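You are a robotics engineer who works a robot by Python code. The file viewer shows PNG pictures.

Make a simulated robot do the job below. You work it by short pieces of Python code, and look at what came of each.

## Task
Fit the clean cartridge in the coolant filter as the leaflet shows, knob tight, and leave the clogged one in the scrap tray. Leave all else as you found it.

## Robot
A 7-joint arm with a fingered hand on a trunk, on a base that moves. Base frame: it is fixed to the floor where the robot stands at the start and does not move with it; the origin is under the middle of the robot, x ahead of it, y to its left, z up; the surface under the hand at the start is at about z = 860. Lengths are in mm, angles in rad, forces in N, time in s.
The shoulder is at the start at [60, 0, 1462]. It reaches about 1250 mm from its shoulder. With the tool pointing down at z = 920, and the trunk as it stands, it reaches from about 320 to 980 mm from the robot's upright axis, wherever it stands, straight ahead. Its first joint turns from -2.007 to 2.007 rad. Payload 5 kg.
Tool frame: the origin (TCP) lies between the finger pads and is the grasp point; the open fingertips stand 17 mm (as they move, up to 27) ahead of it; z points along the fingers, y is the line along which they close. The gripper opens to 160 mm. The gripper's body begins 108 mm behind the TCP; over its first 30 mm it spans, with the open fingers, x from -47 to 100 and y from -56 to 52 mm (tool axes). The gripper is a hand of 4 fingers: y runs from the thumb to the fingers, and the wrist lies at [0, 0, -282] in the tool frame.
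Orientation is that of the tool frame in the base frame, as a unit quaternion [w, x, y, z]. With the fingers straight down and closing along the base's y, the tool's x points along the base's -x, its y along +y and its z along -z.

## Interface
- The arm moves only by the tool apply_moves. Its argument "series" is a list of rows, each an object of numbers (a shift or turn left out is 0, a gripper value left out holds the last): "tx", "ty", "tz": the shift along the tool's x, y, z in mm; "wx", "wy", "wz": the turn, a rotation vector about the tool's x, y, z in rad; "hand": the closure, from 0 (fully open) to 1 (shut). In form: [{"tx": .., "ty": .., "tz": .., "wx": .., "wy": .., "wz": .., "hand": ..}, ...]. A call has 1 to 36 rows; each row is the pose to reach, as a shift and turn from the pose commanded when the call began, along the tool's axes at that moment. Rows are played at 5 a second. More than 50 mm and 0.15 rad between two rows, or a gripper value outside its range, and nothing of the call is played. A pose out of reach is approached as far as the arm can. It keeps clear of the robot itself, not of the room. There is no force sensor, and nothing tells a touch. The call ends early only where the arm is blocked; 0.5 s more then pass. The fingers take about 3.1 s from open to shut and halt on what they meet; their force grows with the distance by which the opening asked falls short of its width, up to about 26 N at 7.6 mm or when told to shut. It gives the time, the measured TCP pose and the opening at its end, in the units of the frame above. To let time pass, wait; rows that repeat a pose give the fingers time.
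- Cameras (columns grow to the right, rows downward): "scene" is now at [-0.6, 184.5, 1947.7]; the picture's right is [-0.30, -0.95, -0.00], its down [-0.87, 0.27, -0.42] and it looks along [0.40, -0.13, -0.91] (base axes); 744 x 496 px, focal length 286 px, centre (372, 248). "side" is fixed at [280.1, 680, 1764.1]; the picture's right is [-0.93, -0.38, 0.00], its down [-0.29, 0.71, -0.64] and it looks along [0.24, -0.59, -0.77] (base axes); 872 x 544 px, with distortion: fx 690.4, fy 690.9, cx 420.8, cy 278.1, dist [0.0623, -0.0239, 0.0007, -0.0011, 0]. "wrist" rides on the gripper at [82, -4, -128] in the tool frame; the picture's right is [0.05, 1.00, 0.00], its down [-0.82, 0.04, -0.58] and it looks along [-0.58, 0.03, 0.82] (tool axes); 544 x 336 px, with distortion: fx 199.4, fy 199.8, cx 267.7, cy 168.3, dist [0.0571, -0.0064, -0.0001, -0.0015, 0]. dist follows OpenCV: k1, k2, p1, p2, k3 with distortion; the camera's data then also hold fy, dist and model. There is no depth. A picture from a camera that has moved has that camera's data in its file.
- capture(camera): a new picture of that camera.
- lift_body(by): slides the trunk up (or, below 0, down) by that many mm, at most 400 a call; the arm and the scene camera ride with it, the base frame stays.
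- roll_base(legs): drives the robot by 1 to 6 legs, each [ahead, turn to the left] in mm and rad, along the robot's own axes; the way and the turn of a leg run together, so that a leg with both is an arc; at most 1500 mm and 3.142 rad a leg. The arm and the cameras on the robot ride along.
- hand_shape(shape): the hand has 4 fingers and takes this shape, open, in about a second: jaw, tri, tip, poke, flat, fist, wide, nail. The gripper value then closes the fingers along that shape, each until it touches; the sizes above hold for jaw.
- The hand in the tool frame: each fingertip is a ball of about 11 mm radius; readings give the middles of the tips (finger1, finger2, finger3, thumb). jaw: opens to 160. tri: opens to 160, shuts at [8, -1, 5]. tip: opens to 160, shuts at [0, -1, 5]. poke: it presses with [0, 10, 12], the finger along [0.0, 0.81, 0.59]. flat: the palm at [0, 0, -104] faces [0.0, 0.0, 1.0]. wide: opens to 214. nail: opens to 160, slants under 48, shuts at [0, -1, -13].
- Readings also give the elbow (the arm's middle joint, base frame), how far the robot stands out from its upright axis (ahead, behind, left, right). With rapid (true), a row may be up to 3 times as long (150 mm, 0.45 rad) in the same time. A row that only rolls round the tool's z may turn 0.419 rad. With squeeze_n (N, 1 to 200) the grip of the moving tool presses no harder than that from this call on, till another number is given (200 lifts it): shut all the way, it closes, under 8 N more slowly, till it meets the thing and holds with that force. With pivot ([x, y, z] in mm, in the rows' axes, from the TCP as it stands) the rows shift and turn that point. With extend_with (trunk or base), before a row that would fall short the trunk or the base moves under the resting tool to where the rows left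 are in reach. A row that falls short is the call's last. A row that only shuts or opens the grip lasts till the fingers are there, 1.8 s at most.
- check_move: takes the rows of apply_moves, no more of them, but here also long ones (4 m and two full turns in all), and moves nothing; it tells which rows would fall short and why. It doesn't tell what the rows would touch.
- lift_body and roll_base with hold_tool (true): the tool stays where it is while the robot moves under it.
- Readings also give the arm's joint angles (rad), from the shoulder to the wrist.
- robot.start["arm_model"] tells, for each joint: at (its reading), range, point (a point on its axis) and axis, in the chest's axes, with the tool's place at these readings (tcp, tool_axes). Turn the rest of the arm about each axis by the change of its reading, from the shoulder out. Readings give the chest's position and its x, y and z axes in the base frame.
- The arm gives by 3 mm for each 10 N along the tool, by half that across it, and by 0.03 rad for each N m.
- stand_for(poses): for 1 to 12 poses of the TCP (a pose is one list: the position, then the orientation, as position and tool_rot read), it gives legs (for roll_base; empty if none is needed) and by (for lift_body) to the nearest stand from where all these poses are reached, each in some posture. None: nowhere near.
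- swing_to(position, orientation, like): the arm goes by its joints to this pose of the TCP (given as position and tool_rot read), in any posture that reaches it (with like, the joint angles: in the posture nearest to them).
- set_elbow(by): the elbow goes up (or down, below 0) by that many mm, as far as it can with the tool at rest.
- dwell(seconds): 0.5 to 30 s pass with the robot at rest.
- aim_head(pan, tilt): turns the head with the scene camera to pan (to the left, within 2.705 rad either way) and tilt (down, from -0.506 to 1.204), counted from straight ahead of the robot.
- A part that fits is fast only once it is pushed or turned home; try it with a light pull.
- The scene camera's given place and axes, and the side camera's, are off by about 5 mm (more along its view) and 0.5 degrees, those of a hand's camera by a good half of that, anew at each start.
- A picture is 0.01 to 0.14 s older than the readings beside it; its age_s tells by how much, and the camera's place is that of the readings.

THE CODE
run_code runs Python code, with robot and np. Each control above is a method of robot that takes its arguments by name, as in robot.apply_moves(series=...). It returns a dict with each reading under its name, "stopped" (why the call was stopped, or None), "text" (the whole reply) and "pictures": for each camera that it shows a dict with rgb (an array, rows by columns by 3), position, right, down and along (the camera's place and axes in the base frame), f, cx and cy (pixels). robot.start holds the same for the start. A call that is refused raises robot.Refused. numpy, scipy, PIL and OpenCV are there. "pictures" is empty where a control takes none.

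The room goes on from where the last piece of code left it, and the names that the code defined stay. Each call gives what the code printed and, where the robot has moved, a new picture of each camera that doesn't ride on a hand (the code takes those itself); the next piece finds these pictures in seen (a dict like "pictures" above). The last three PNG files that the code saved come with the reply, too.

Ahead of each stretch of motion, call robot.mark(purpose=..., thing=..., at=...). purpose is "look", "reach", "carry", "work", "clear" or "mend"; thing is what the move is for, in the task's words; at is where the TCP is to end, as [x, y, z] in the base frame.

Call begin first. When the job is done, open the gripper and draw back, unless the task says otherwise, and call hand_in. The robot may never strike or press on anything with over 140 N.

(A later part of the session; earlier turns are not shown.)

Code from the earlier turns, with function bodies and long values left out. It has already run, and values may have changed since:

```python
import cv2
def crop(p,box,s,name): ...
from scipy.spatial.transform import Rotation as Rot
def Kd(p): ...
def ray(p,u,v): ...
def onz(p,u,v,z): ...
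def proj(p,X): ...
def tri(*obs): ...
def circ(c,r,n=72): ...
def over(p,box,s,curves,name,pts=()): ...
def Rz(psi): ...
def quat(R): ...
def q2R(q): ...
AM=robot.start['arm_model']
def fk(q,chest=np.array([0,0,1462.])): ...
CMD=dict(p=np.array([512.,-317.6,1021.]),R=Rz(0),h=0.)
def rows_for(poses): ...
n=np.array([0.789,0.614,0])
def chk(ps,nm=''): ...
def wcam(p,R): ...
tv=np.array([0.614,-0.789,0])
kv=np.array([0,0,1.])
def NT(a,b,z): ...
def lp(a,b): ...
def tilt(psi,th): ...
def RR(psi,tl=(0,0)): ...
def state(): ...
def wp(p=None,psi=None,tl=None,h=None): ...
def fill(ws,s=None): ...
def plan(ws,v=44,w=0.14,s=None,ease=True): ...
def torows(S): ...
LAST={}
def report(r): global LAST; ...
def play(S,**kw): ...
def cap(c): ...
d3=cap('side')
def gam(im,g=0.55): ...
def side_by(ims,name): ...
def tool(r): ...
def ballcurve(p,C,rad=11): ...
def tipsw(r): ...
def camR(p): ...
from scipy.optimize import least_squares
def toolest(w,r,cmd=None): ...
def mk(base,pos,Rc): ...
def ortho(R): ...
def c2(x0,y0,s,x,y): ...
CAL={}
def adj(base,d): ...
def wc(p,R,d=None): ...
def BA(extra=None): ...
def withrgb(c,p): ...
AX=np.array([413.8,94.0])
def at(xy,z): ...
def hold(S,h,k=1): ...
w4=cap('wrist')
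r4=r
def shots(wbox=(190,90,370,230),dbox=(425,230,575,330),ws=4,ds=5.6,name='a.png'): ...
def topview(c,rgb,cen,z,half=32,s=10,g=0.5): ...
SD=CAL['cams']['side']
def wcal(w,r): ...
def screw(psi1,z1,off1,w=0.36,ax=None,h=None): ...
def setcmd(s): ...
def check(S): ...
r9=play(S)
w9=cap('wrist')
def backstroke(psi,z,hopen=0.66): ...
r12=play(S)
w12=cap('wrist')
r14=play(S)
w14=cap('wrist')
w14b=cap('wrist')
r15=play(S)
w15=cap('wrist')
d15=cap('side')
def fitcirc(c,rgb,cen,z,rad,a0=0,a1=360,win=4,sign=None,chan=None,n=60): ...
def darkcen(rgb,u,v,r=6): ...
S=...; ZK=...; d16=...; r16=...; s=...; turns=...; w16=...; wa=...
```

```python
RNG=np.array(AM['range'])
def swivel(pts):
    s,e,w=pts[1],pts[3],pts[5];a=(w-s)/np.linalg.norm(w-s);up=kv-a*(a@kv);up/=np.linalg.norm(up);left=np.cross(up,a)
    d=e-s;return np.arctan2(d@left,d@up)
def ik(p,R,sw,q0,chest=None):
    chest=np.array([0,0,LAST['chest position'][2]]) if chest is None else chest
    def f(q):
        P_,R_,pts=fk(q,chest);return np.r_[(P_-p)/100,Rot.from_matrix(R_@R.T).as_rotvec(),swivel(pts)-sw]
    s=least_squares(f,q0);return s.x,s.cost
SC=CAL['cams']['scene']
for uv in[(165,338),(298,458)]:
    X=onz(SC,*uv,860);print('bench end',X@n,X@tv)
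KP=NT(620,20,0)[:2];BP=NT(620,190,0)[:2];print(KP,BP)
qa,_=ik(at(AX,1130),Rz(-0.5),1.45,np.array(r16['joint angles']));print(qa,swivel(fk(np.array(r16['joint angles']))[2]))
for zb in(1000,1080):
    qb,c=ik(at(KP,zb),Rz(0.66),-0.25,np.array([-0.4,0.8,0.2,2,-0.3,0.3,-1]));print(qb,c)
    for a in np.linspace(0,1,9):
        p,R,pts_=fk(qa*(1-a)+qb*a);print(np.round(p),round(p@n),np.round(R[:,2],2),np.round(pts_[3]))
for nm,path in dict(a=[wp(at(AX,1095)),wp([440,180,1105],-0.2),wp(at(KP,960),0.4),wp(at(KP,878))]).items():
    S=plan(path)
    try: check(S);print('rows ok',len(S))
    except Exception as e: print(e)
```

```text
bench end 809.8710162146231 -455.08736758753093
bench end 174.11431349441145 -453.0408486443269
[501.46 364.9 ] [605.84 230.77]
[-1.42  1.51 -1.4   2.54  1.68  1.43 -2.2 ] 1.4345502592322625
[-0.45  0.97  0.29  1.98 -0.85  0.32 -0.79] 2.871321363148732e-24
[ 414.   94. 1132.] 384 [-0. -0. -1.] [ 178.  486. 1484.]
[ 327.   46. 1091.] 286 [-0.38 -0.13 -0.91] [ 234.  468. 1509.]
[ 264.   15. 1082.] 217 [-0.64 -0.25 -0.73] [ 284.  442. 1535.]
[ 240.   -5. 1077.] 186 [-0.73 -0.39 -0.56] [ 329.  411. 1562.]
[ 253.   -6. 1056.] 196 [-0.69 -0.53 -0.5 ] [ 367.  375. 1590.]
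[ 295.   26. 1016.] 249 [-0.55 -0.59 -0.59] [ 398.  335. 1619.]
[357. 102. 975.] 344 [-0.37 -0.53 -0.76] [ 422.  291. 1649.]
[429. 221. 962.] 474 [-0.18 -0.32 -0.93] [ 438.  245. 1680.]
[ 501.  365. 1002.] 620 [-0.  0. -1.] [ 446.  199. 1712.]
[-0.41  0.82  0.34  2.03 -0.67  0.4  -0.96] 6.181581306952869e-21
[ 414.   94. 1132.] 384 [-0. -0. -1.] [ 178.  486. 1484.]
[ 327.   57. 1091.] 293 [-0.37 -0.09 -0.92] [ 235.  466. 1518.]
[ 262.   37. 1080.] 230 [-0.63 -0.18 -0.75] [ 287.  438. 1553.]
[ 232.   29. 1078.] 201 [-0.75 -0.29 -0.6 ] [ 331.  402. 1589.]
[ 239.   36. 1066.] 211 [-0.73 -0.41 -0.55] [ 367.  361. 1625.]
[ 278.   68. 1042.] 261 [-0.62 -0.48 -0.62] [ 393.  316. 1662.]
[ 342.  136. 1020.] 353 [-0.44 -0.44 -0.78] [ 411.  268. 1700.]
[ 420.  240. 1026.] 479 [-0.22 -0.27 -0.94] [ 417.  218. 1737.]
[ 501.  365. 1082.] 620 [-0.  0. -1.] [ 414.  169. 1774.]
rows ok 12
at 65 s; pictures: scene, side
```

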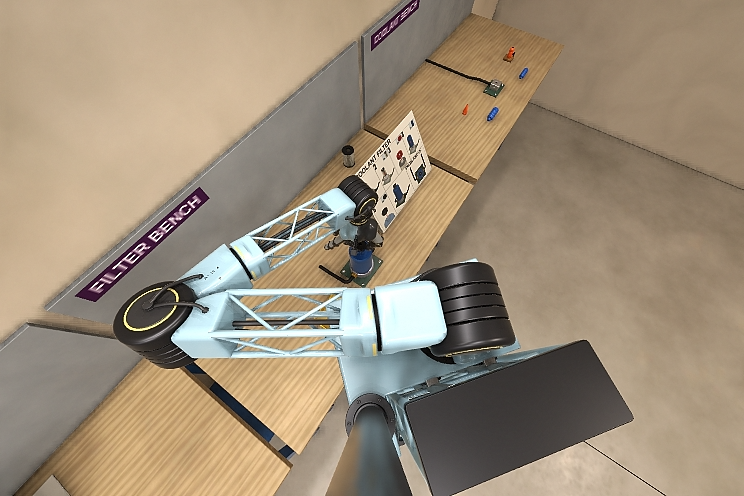

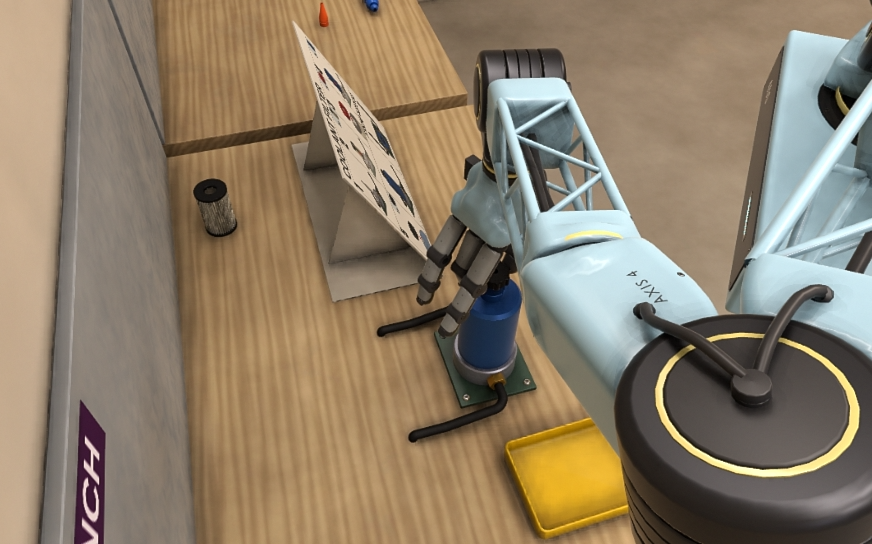

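```python
robot.mark(purpose='carry',thing='knob',at=[501.5,365,877])
S=plan([wp(at(AX,1084)),wp([425,135,1100],-0.45),wp([480,300,1020],-0.1),wp(at(KP,925),0.1)],v=[16,44,44,44]);check(S)
r=play(S);print(r['elbow'])
r17=robot.set_elbow(by=400);report(r17);print(r17['elbow'],r17['text'].split('\n')[8])
w17=cap('wrist');d17=cap('side');s17=cap('scene')
side_by([gam(over(w17,(130,40,440,260),3,[],None)),gam(over(d17,(455,245,535,325),9,[],None))],'a.png')
```

```text
t 67.9 stop None pos [499.9 365.7 923.6] err [-1.56  0.8  -1.4 ] roterr [-6.  4. -2.] w 33.9 psi 0.1
  tips [[29.5, 106.3, -0.7], [-0.2, 26.7, 5.7], [-29.5, 93.7, 5.4], [-0.2, -29.5, 3.3]] q [-1.585, 1.695, -1.136, 1.904, 1.841, 1.211, -2.065] chest z 1460.0
[91.4, 493.2, 1378.2]
t 71.5 stop None pos [501.  366.5 923.8] err [-0.46  1.6  -1.2 ] roterr [-4.  2. -2.] w 33.9 psi 0.1
  tips [[29.5, 106.3, -0.7], [-0.2, 26.7, 5.7], [-29.5, 93.7, 5.4], [0.1, -27.9, 2.9]] q [-0.838, 1.103, -0.169, 1.901, 0.817, 0.209, -1.714] chest z 1463.5
[376.8, 342.3, 1653.7] out of reach, approached as far as the arm can: row 1
at 72 s; pictures: scene, side, a.png
```

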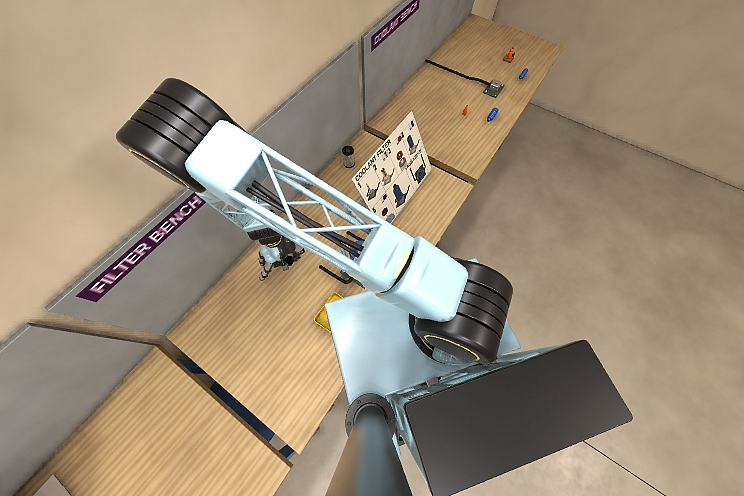

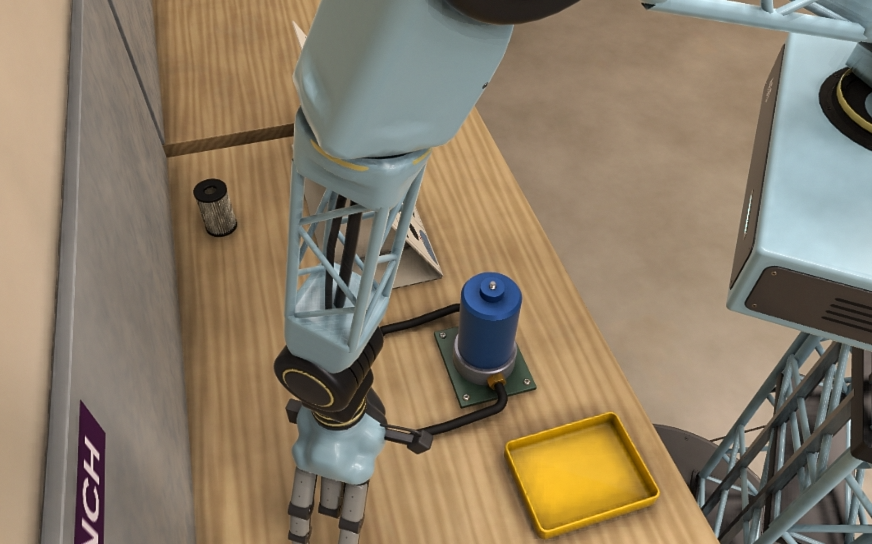

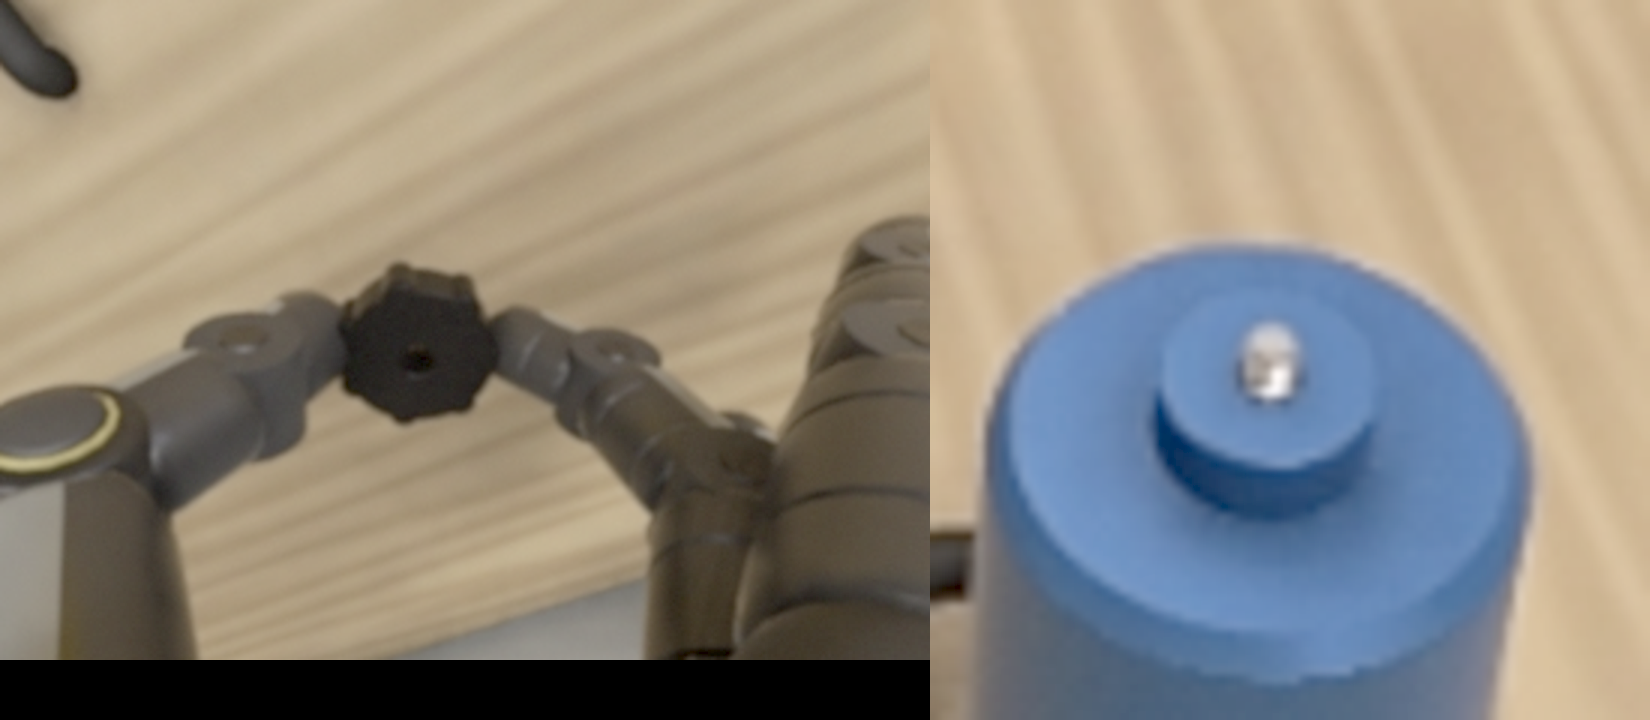

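```python
S=plan([wp(at(KP,886),0.8),wp(at(KP,876),0.8)],v=[20,6],w=0.145);check(S)
r18=play(S);print(r18['elbow'])
w18=cap('wrist');d18=cap('side');print(toolest(w18,r18)[0],darkcen(w18['rgb'],269,160.5))
side_by([gam(over(w18,(130,40,440,260),3,[],None)),gam(over(d18,(280,440,400,544),6,[],None))],'a.png')
```

```text
t 73.4 stop None pos [500.7 364.2 877.9] err [-0.76 -0.7   1.9 ] roterr [0. 0. 1.] w 34.2 psi 0.8
  tips [[29.5, 106.3, -0.7], [-0.2, 26.7, 5.7], [-29.5, 93.7, 5.4], [0.1, -27.9, 2.9]] q [-0.738, 1.183, -0.056, 1.848, 0.447, 0.122, -2.098] chest z 1463.5
[414.9, 321.6, 1613.9]
[501.1  363.8  877.63] [268.94 161.07]
at 73 s; pictures: scene, side, a.png
```

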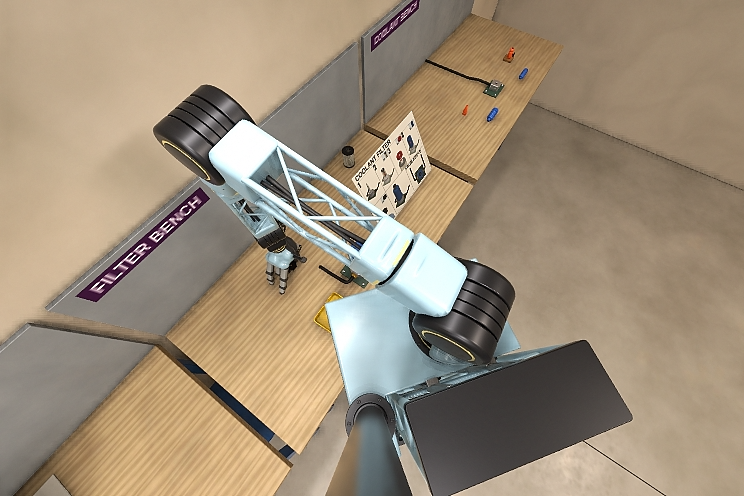

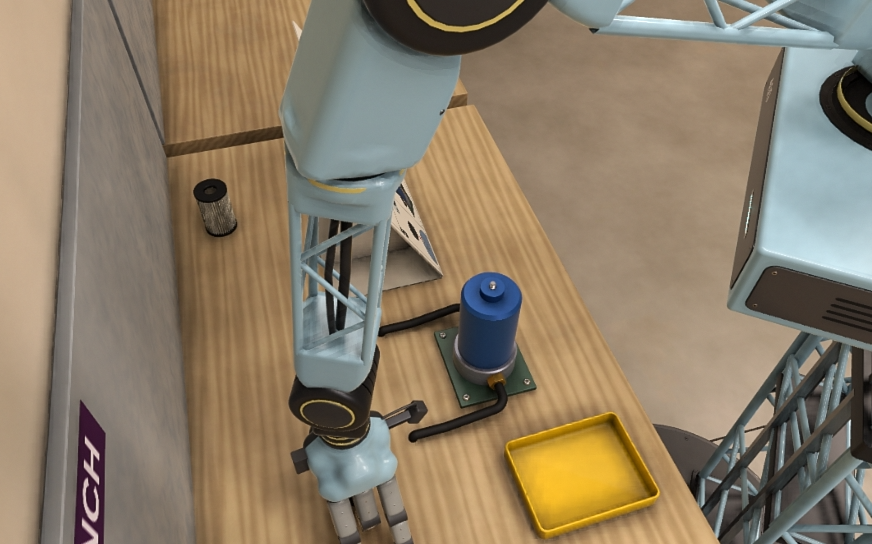

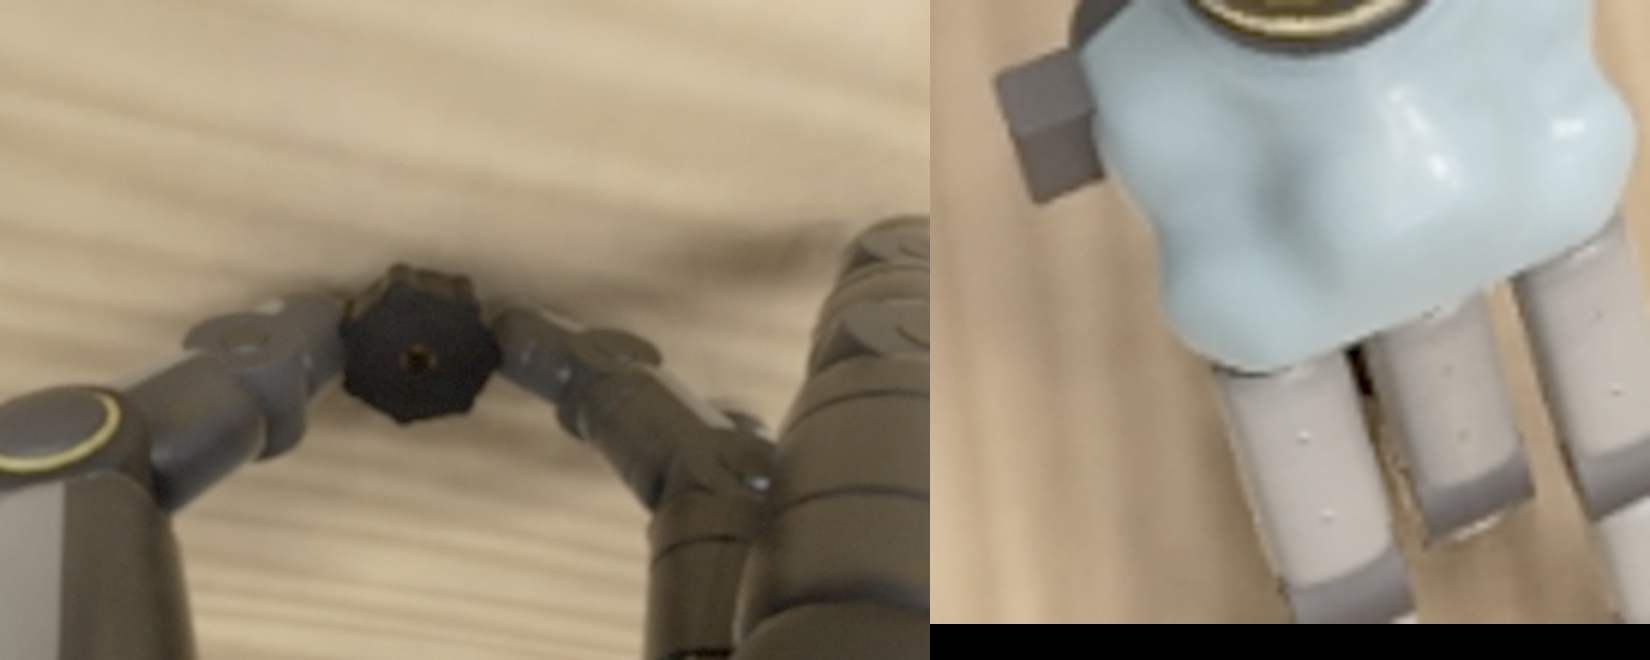

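```python
robot.mark(purpose='clear',thing='knob',at=[501.5,365,930])
S=plan([wp(at(KP,877.5),h=0.7)]);S=hold(S,0.64,1);r=play(S)
w19=cap('wrist');r19=r
robot.mark(purpose='reach',thing='blue bowl of the coolant filter',at=[413.8,94,1000])
S=plan([wp(at(KP,915),0.82,h=0.6),wp([485,290,1050],0.92,h=0.3),wp([430,140,1100],1.0,h=0.1),wp(at(AX,1095),1.0,h=0.0)],v=[25,44,44,40]);check(S)
r=play(S)
r20=robot.hand_shape(shape='jaw');CMD['h']=0.;report(r20);print(r20['elbow'])
w20=cap('wrist');d20=cap('side')
c=wcal(w20,r20)
side_by([gam(over(w19,(210,110,330,210),5,[],None)),gam(over(c,(210,60,330,180),6,[circ([*AX,1020],41),circ([*AX,1047],14.5),circ([*AX,1056],4)],None))],'a.png')
gam(over(withrgb(SD,d17),(445,260,540,395),7,[circ([*AX,1020],41),circ([*AX,1047],14.5),circ([*AX,1056],4),circ([*AX,1035],14.5),circ([*AX,1030],37),circ([*AX,898],41)],None)).save('b.png')
```

```text
t 75.1 stop None pos [500.8 364.4 877.6] err [-0.66 -0.5   0.1 ] roterr [ 1.  3. -1.] w 58.1 psi 0.8
  tips [[29.9, 118.2, -8.6], [-1.0, 36.4, 4.8], [-30.1, 122.6, -12.8], [0.3, -42.7, 4.1]] q [-0.738, 1.183, -0.056, 1.848, 0.447, 0.124, -2.096] chest z 1463.3
t 78.0 stop None pos [ 414.2   94.3 1091.7] err [ 0.4  0.3 -3.3] roterr [ 3. -1.  2.] w 105.0 psi 1.0
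  tips [[29.2, 124.9, -14.8], [-0.3, 64.9, 6.5], [-31.0, 124.7, -14.2], [0.2, -65.9, 5.0]] q [-0.248, 0.644, 0.007, 2.524, 0.093, -0.028, -2.412] chest z 1462.5
t 79.0 stop None pos [ 414.3   94.4 1091.6] err [ 0.5  0.4 -3.4] roterr [-2. -1.  2.] w 160.2 psi 1.0
  tips [[29.7, 91.8, 6.0], [-0.4, 90.8, 6.9], [-30.1, 90.9, 5.9], [0.0, -92.3, 4.5]] q [-0.255, 0.644, 0.002, 2.524, 0.094, -0.026, -2.41] chest z 1462.5
[384.5, 84.3, 1838.5]
at 79 s; pictures: scene, side, a.png, b.png
```

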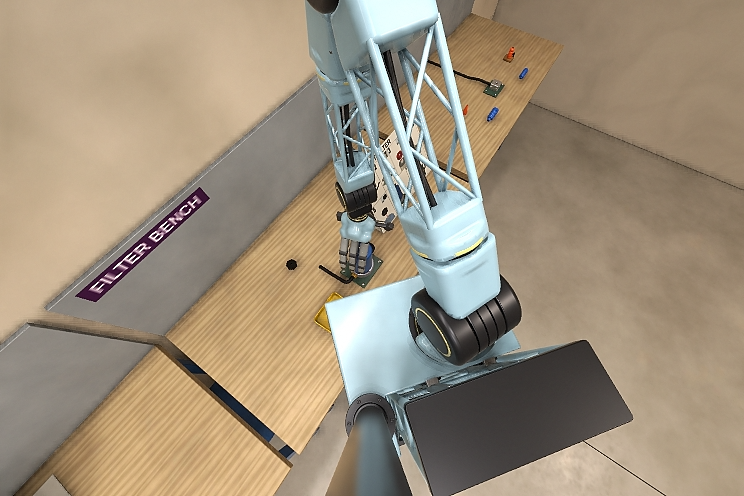

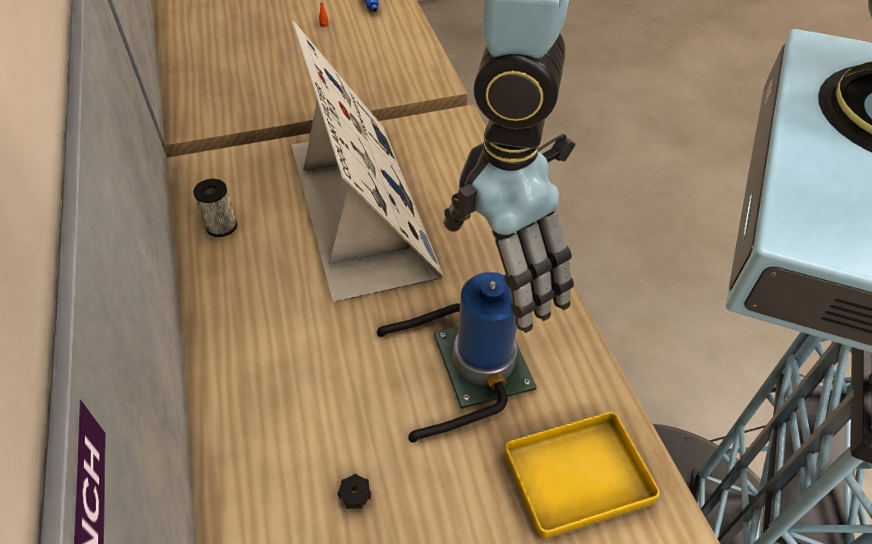

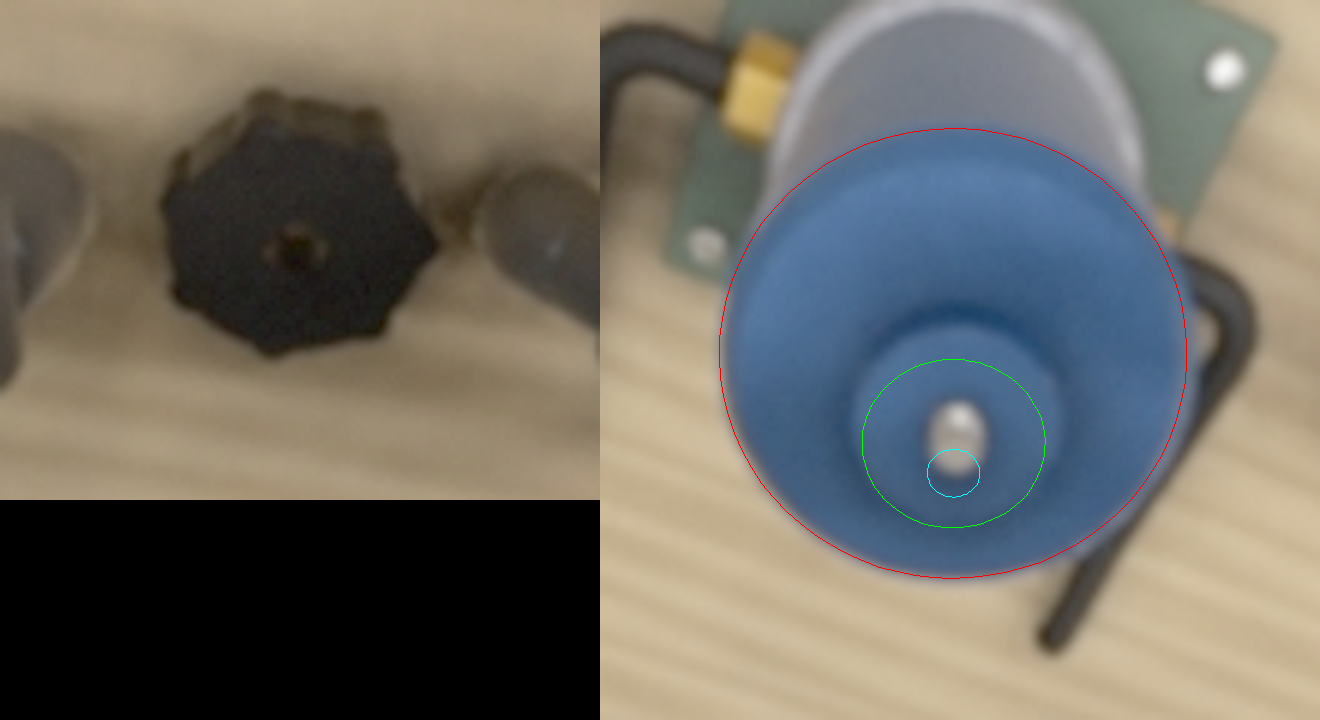

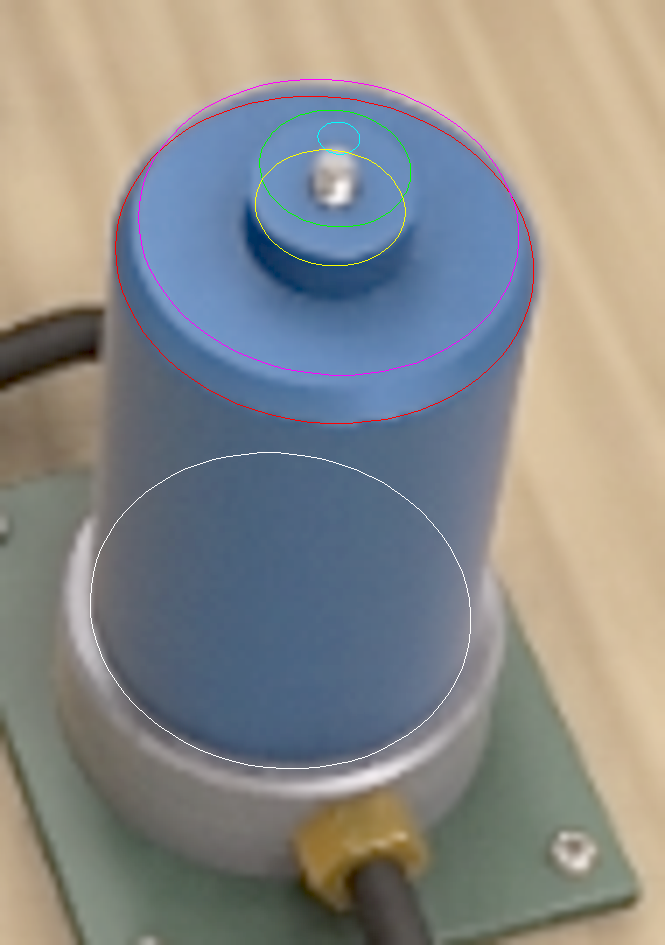

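```python
S=plan([wp(at(AX,1040),h=0.25),wp(at(AX,1000),h=0.33)],v=[36,24]);S=hold(S,0.68,2);check(S)
r21=play(S)
w21=cap('wrist');d21=cap('side')
side_by([gam(over(w21,(130,40,440,300),3,[],None)),gam(over(d21,(420,250,580,400),5,[],None))],'a.png')
```

```text
t 82.0 stop None pos [415.6  93.5 998.7] err [ 1.8 -0.5 -1.3] roterr [0. 0. 2.] w 70.0 psi 1.0
  tips [[30.6, 37.8, 6.0], [0.9, 50.6, 6.1], [-30.0, 40.5, 5.4], [0.1, -50.2, 3.8]] q [-0.215, 0.895, 0.042, 2.449, 0.161, -0.204, -2.489] chest z 1462.4
at 82 s; pictures: scene, side, a.png
```

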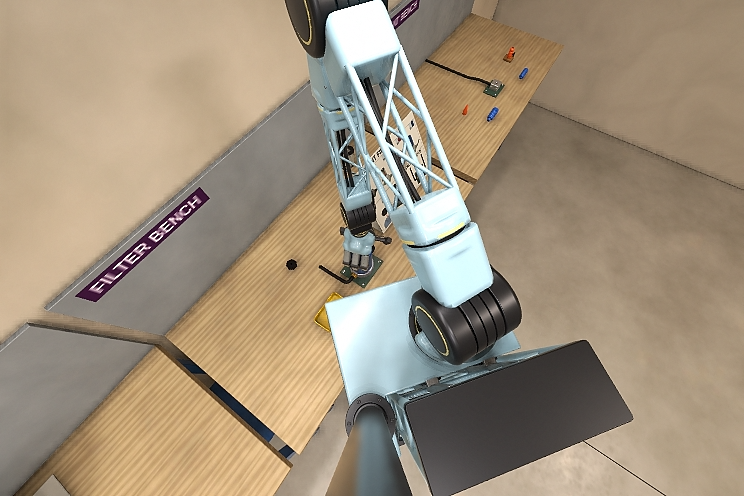

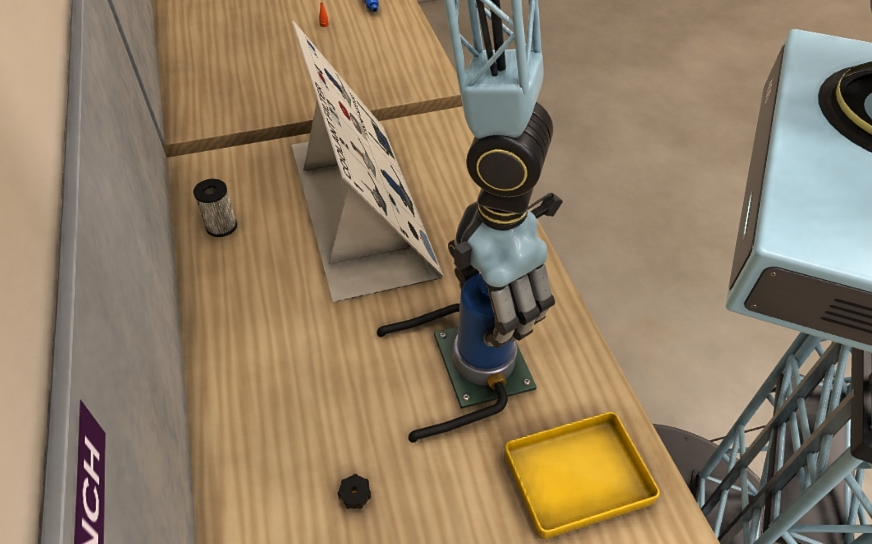

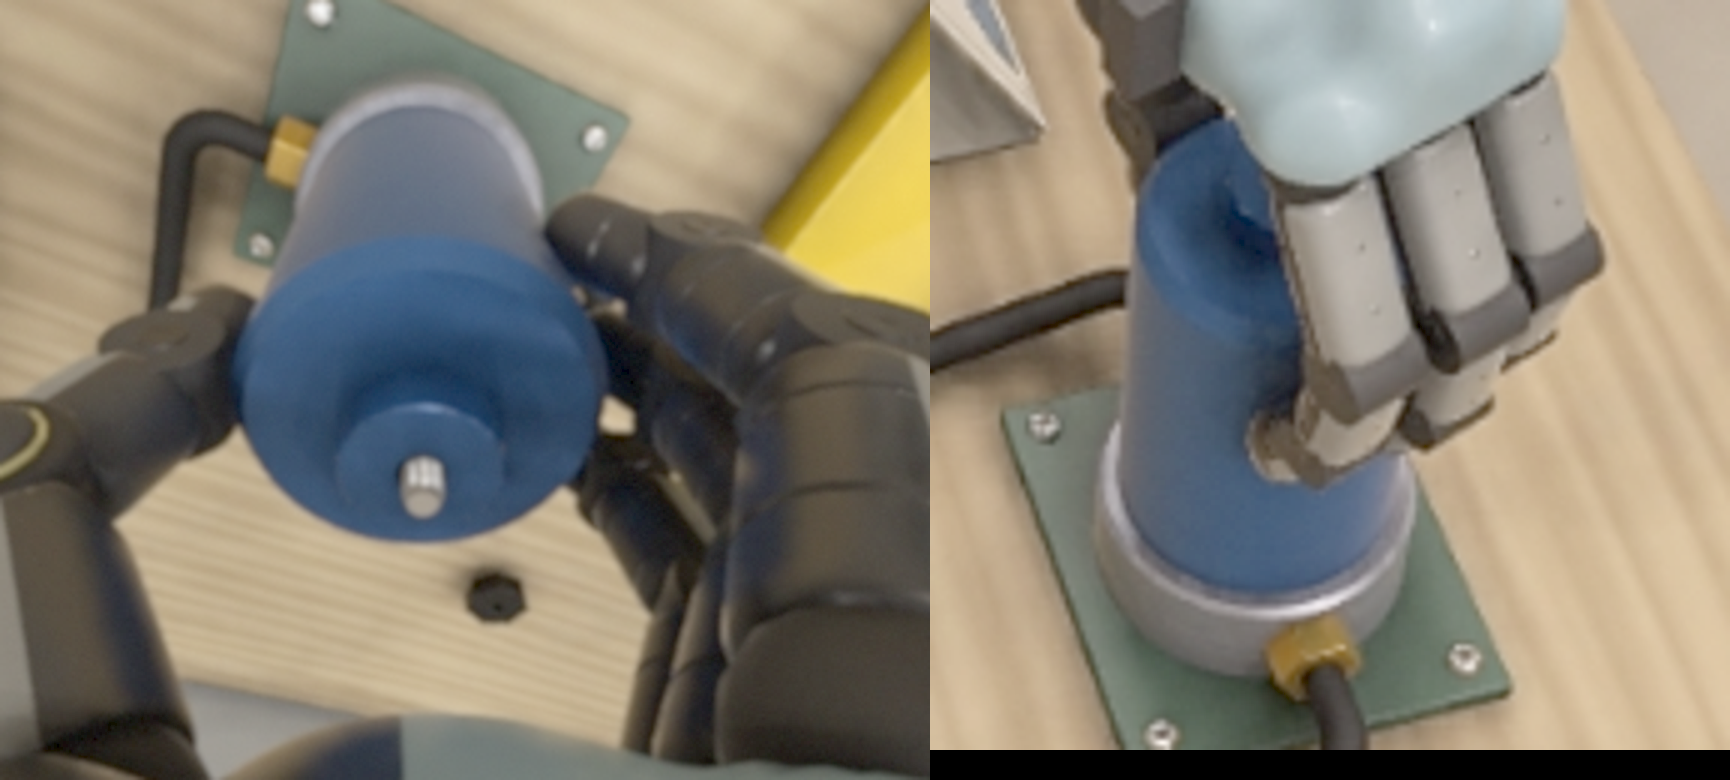

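```python
robot.mark(purpose='carry',thing='blue bowl of the coolant filter',at=[605.8,230.8,962])
S=plan([wp(at(AX,1028))],v=8);check(S)
r22=play(S)
w22=cap('wrist');d22=cap('side')
side_by([gam(over(w22,(130,40,440,300),3,[],None)),gam(over(d22,(420,250,580,400),5,[],None))],'a.png')
```

```text
t 83.5 stop None pos [ 413.1   93.2 1028. ] err [-0.7 -0.8  0. ] roterr [-2. -1.  2.] w 69.9 psi 1.0
  tips [[30.6, 37.8, 6.0], [0.9, 50.6, 6.1], [-30.0, 40.5, 5.4], [0.1, -50.2, 3.8]] q [-0.223, 0.82, 0.031, 2.478, 0.154, -0.159, -2.478] chest z 1462.4
at 83 s; pictures: scene, side, a.png
```

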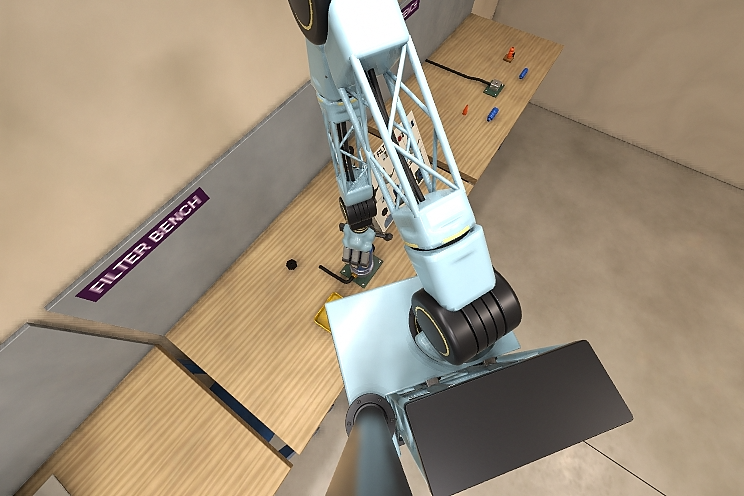

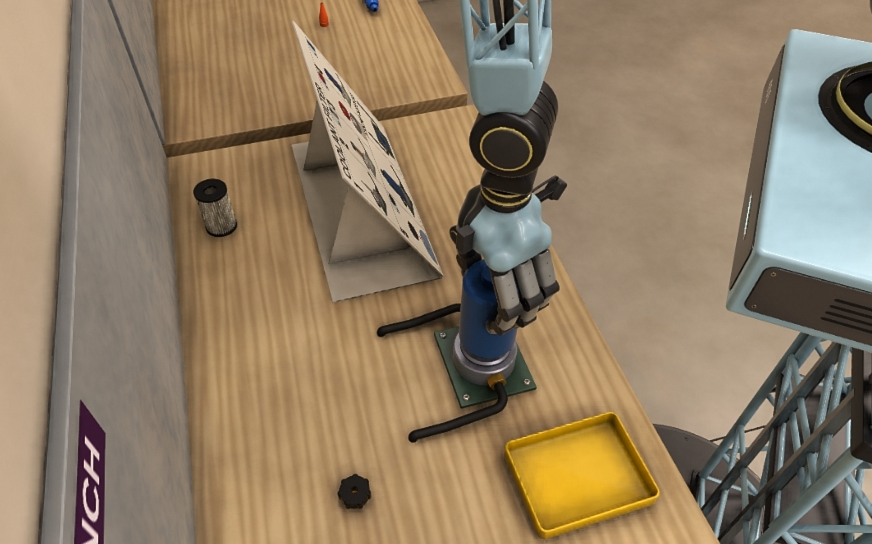

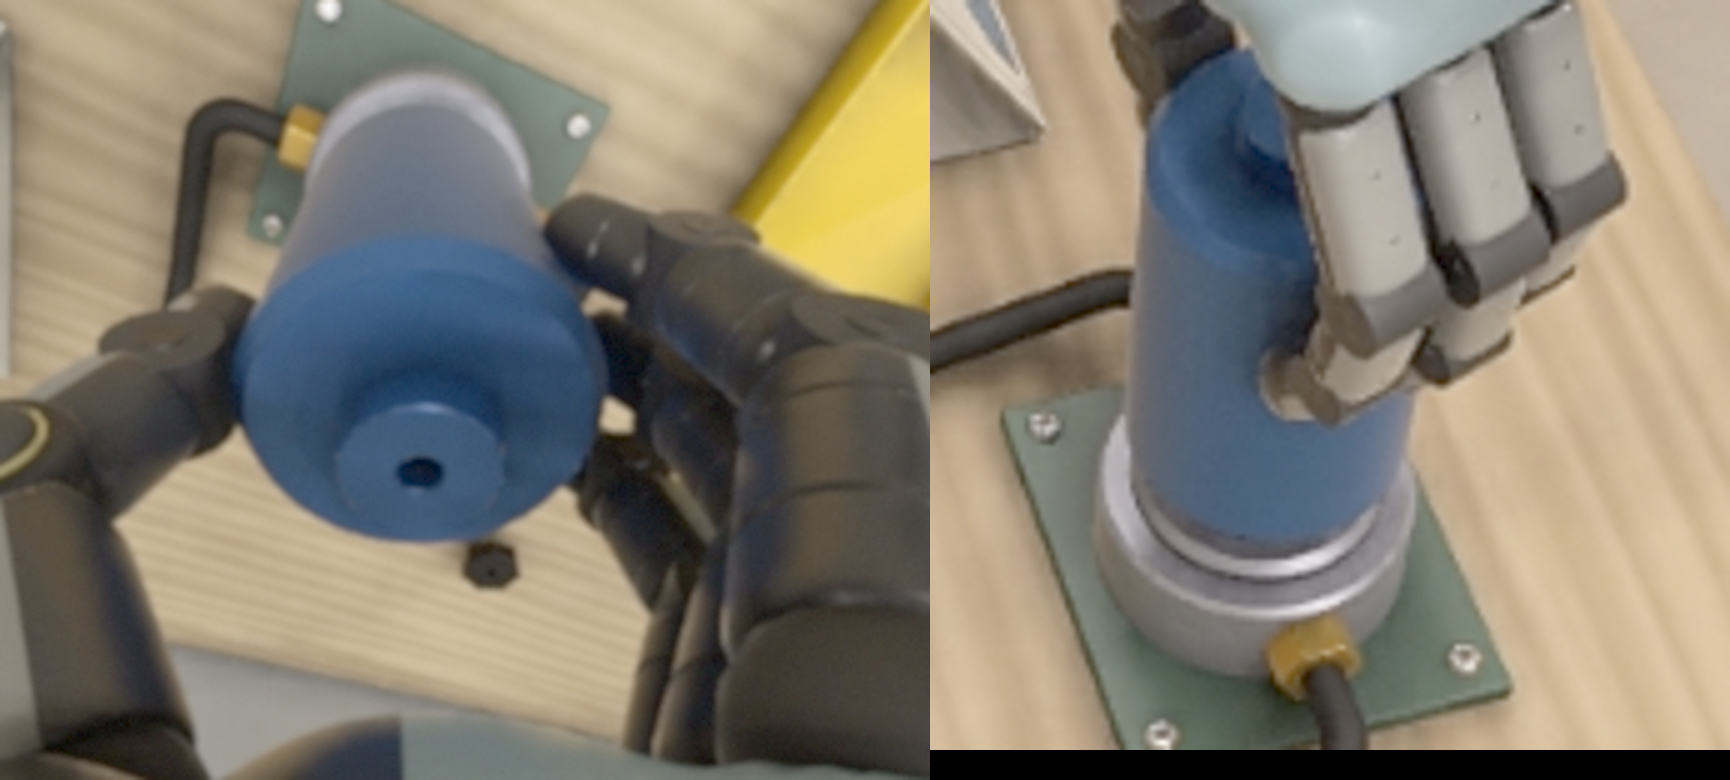

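```python
S=plan([wp(at(AX,1160)),wp(at(AX+[6,4],1175)),wp([490,150,1170]),wp([585,216,1060]),wp(at(BP,985)),wp(at(BP,968)),wp(at(BP,960.5))],v=[28,28,42,44,36,12,4]);check(S)
r23=play(S)
w23=cap('wrist');d23=cap('side');s23=cap('scene');print(toolest(w23,r23)[0])
side_by([gam(over(w23,(130,40,440,300),3,[],None)),gam(over(d23,(430,260,550,410),6,[],None),0.7)],'a.png')
```

```text
t 87.5 stop None pos [605.8 230.1 961.3] err [-0.04 -0.67  0.8 ] roterr [-2. -1.  2.] w 69.6 psi 1.0
  tips [[30.6, 37.8, 6.0], [0.9, 50.6, 6.1], [-30.0, 40.5, 5.4], [0.1, -50.2, 3.8]] q [-0.442, 1.03, -0.051, 1.894, 0.194, 0.223, -2.346] chest z 1462.6
[605.78 229.41 960.76]
at 88 s; pictures: scene, side, a.png
```

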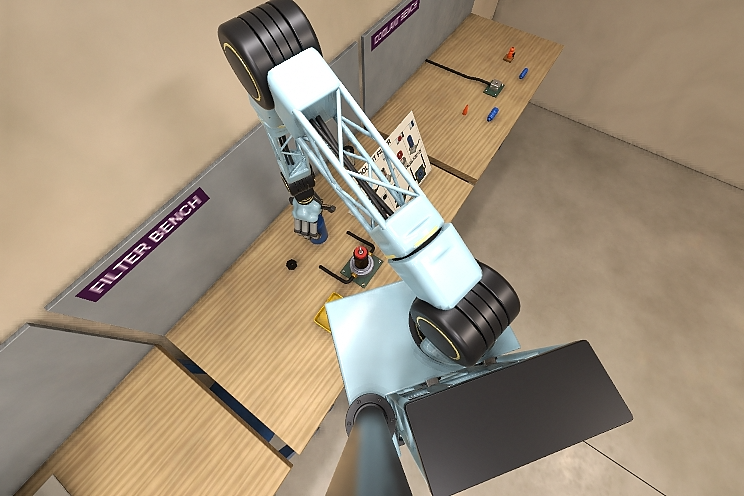

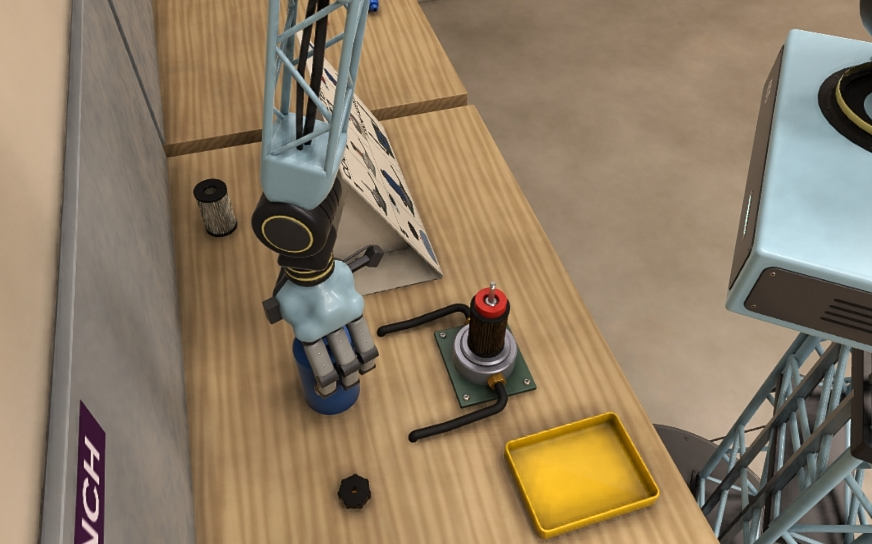

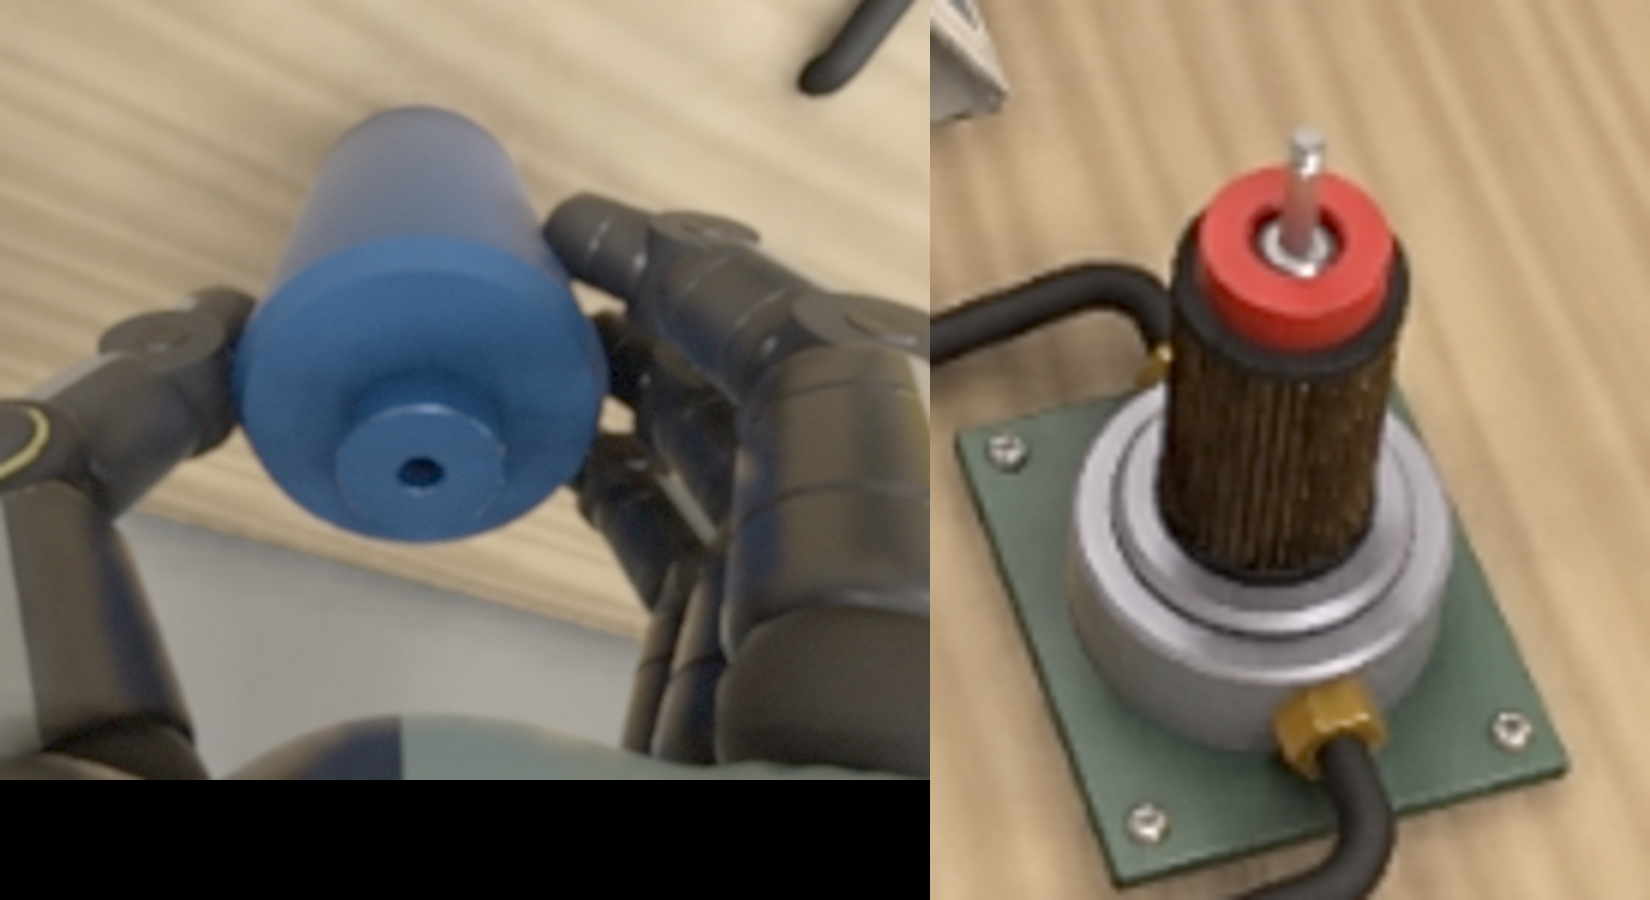

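```python
c=withrgb(SD,d23)
a=gam(over(c,(450,275,525,390),8,[circ([*AX,1015],22.5),circ([*AX,1001],22.5),circ([*AX,1001],28),circ([*AX,912],28),circ([*AX,1048.5],4),circ([*AX,1015],11),circ([*AX,1008],9),circ([*AX,906],37),circ([*AX,898],47)],None),0.7)
b=gam(over(c,(285,340,375,425),8,[circ([*BP,860],41),circ([*BP,865],41)],None),0.7)
side_by([a,b],'a.png')
print(onz(SD,354,491.5,882),KP)
c=wcal(w23,r23);gam(over(c,(220,55,320,130),8,[circ([*BP,860],41)],None)).save('b.png')
```

```text
[501.31 366.61 882.  ] [501.46 364.9 ]
at 88 s; pictures: a.png, b.png
```

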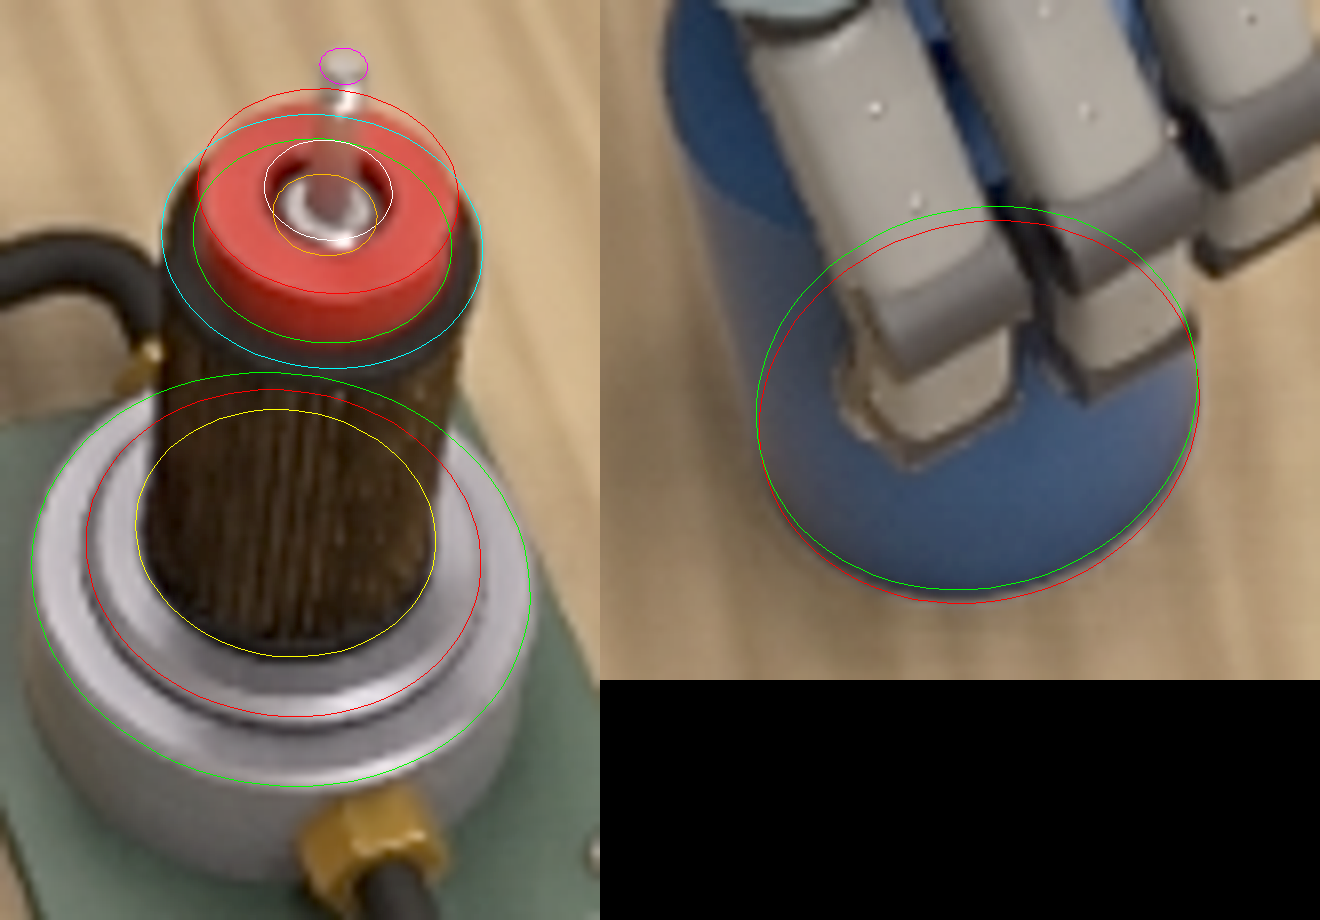

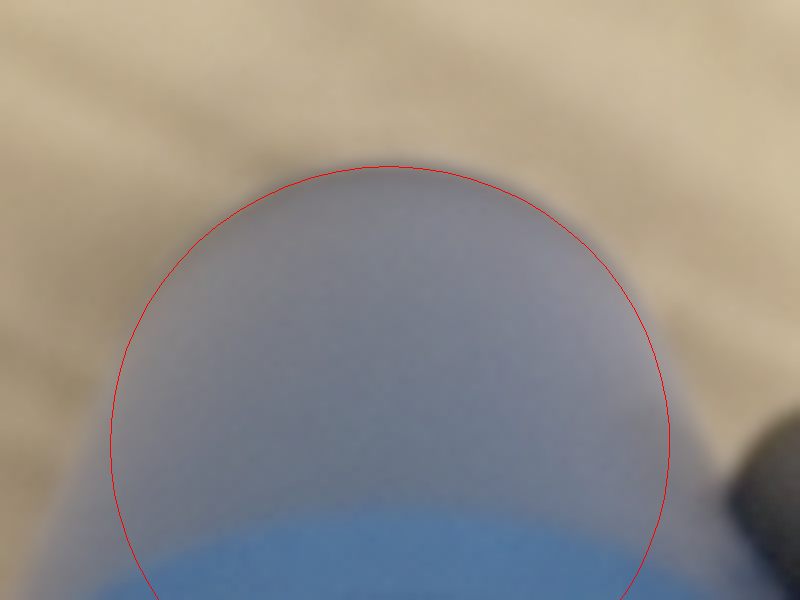

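```python
robot.mark(purpose='clear',thing='blue bowl of the coolant filter',at=[605.8,230.8,1045])
S=plan([wp(at(BP,959.8),h=0.5)]);S=hold(S,0.33,1);r24=play(S)
w24=cap('wrist');d24=cap('side')
robot.mark(purpose='reach',thing='red ring of the coolant filter',at=[413.8,94,1013.5])
S=plan([wp(at(BP,1025),h=0.3),wp([575,208,1068],0.9,h=0.2),wp([470,135,1092],0.62,h=0.1),wp(at(AX,1085),0.5,h=0.0)],v=[36,44,44,40]);check(S)
r=play(S)
r25=robot.hand_shape(shape='tip');CMD['h']=0.;report(r25)
w25=cap('wrist');d25=cap('side')
c=wcal(w25,r25)
side_by([gam(over(w24,(130,40,440,300),2.5,[],None)),gam(over(c,(225,55,315,150),9,[circ([*AX,1012],22.5),circ([*AX,1012],10.5),circ([*AX,1000],28),circ([*AX,1048.5],4),circ([*AX,1007],9)],None),0.7)],'a.png')
```

```text
t 89.6 stop None pos [605.6 229.7 960.3] err [-0.24 -1.07  0.5 ] roterr [-1. -3.  2.] w 107.1 psi 1.0
  tips [[29.8, 63.9, 6.0], [0.9, 64.4, 6.6], [-29.0, 64.3, 7.1], [-0.1, -66.6, 3.4]] q [-0.442, 1.031, -0.051, 1.894, 0.194, 0.222, -2.346] chest z 1462.6
t 91.9 stop None pos [ 411.6   95.5 1088. ] err [-2.2  1.5  3. ] roterr [-3. -5.  1.] w 148.7 psi 0.5
  tips [[29.6, 87.4, 6.7], [-0.2, 86.9, 6.6], [-29.3, 87.7, 5.7], [-0.7, -88.1, 3.6]] q [-0.243, 0.656, 0.021, 2.525, 0.325, -0.045, -2.138] chest z 1462.6
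t 92.9 stop None pos [ 412.1   95.7 1088.1] err [-1.7  1.7  3.1] roterr [-1. -2.  1.] w 159.9 psi 0.5
  tips [[31.1, 122.3, -11.9], [0.4, 90.2, 6.5], [-30.1, 120.6, -12.1], [-0.5, -93.8, 3.9]] q [-0.246, 0.656, 0.017, 2.522, 0.325, -0.04, -2.138] chest z 1462.6
at 93 s; pictures: scene, side, a.png
```

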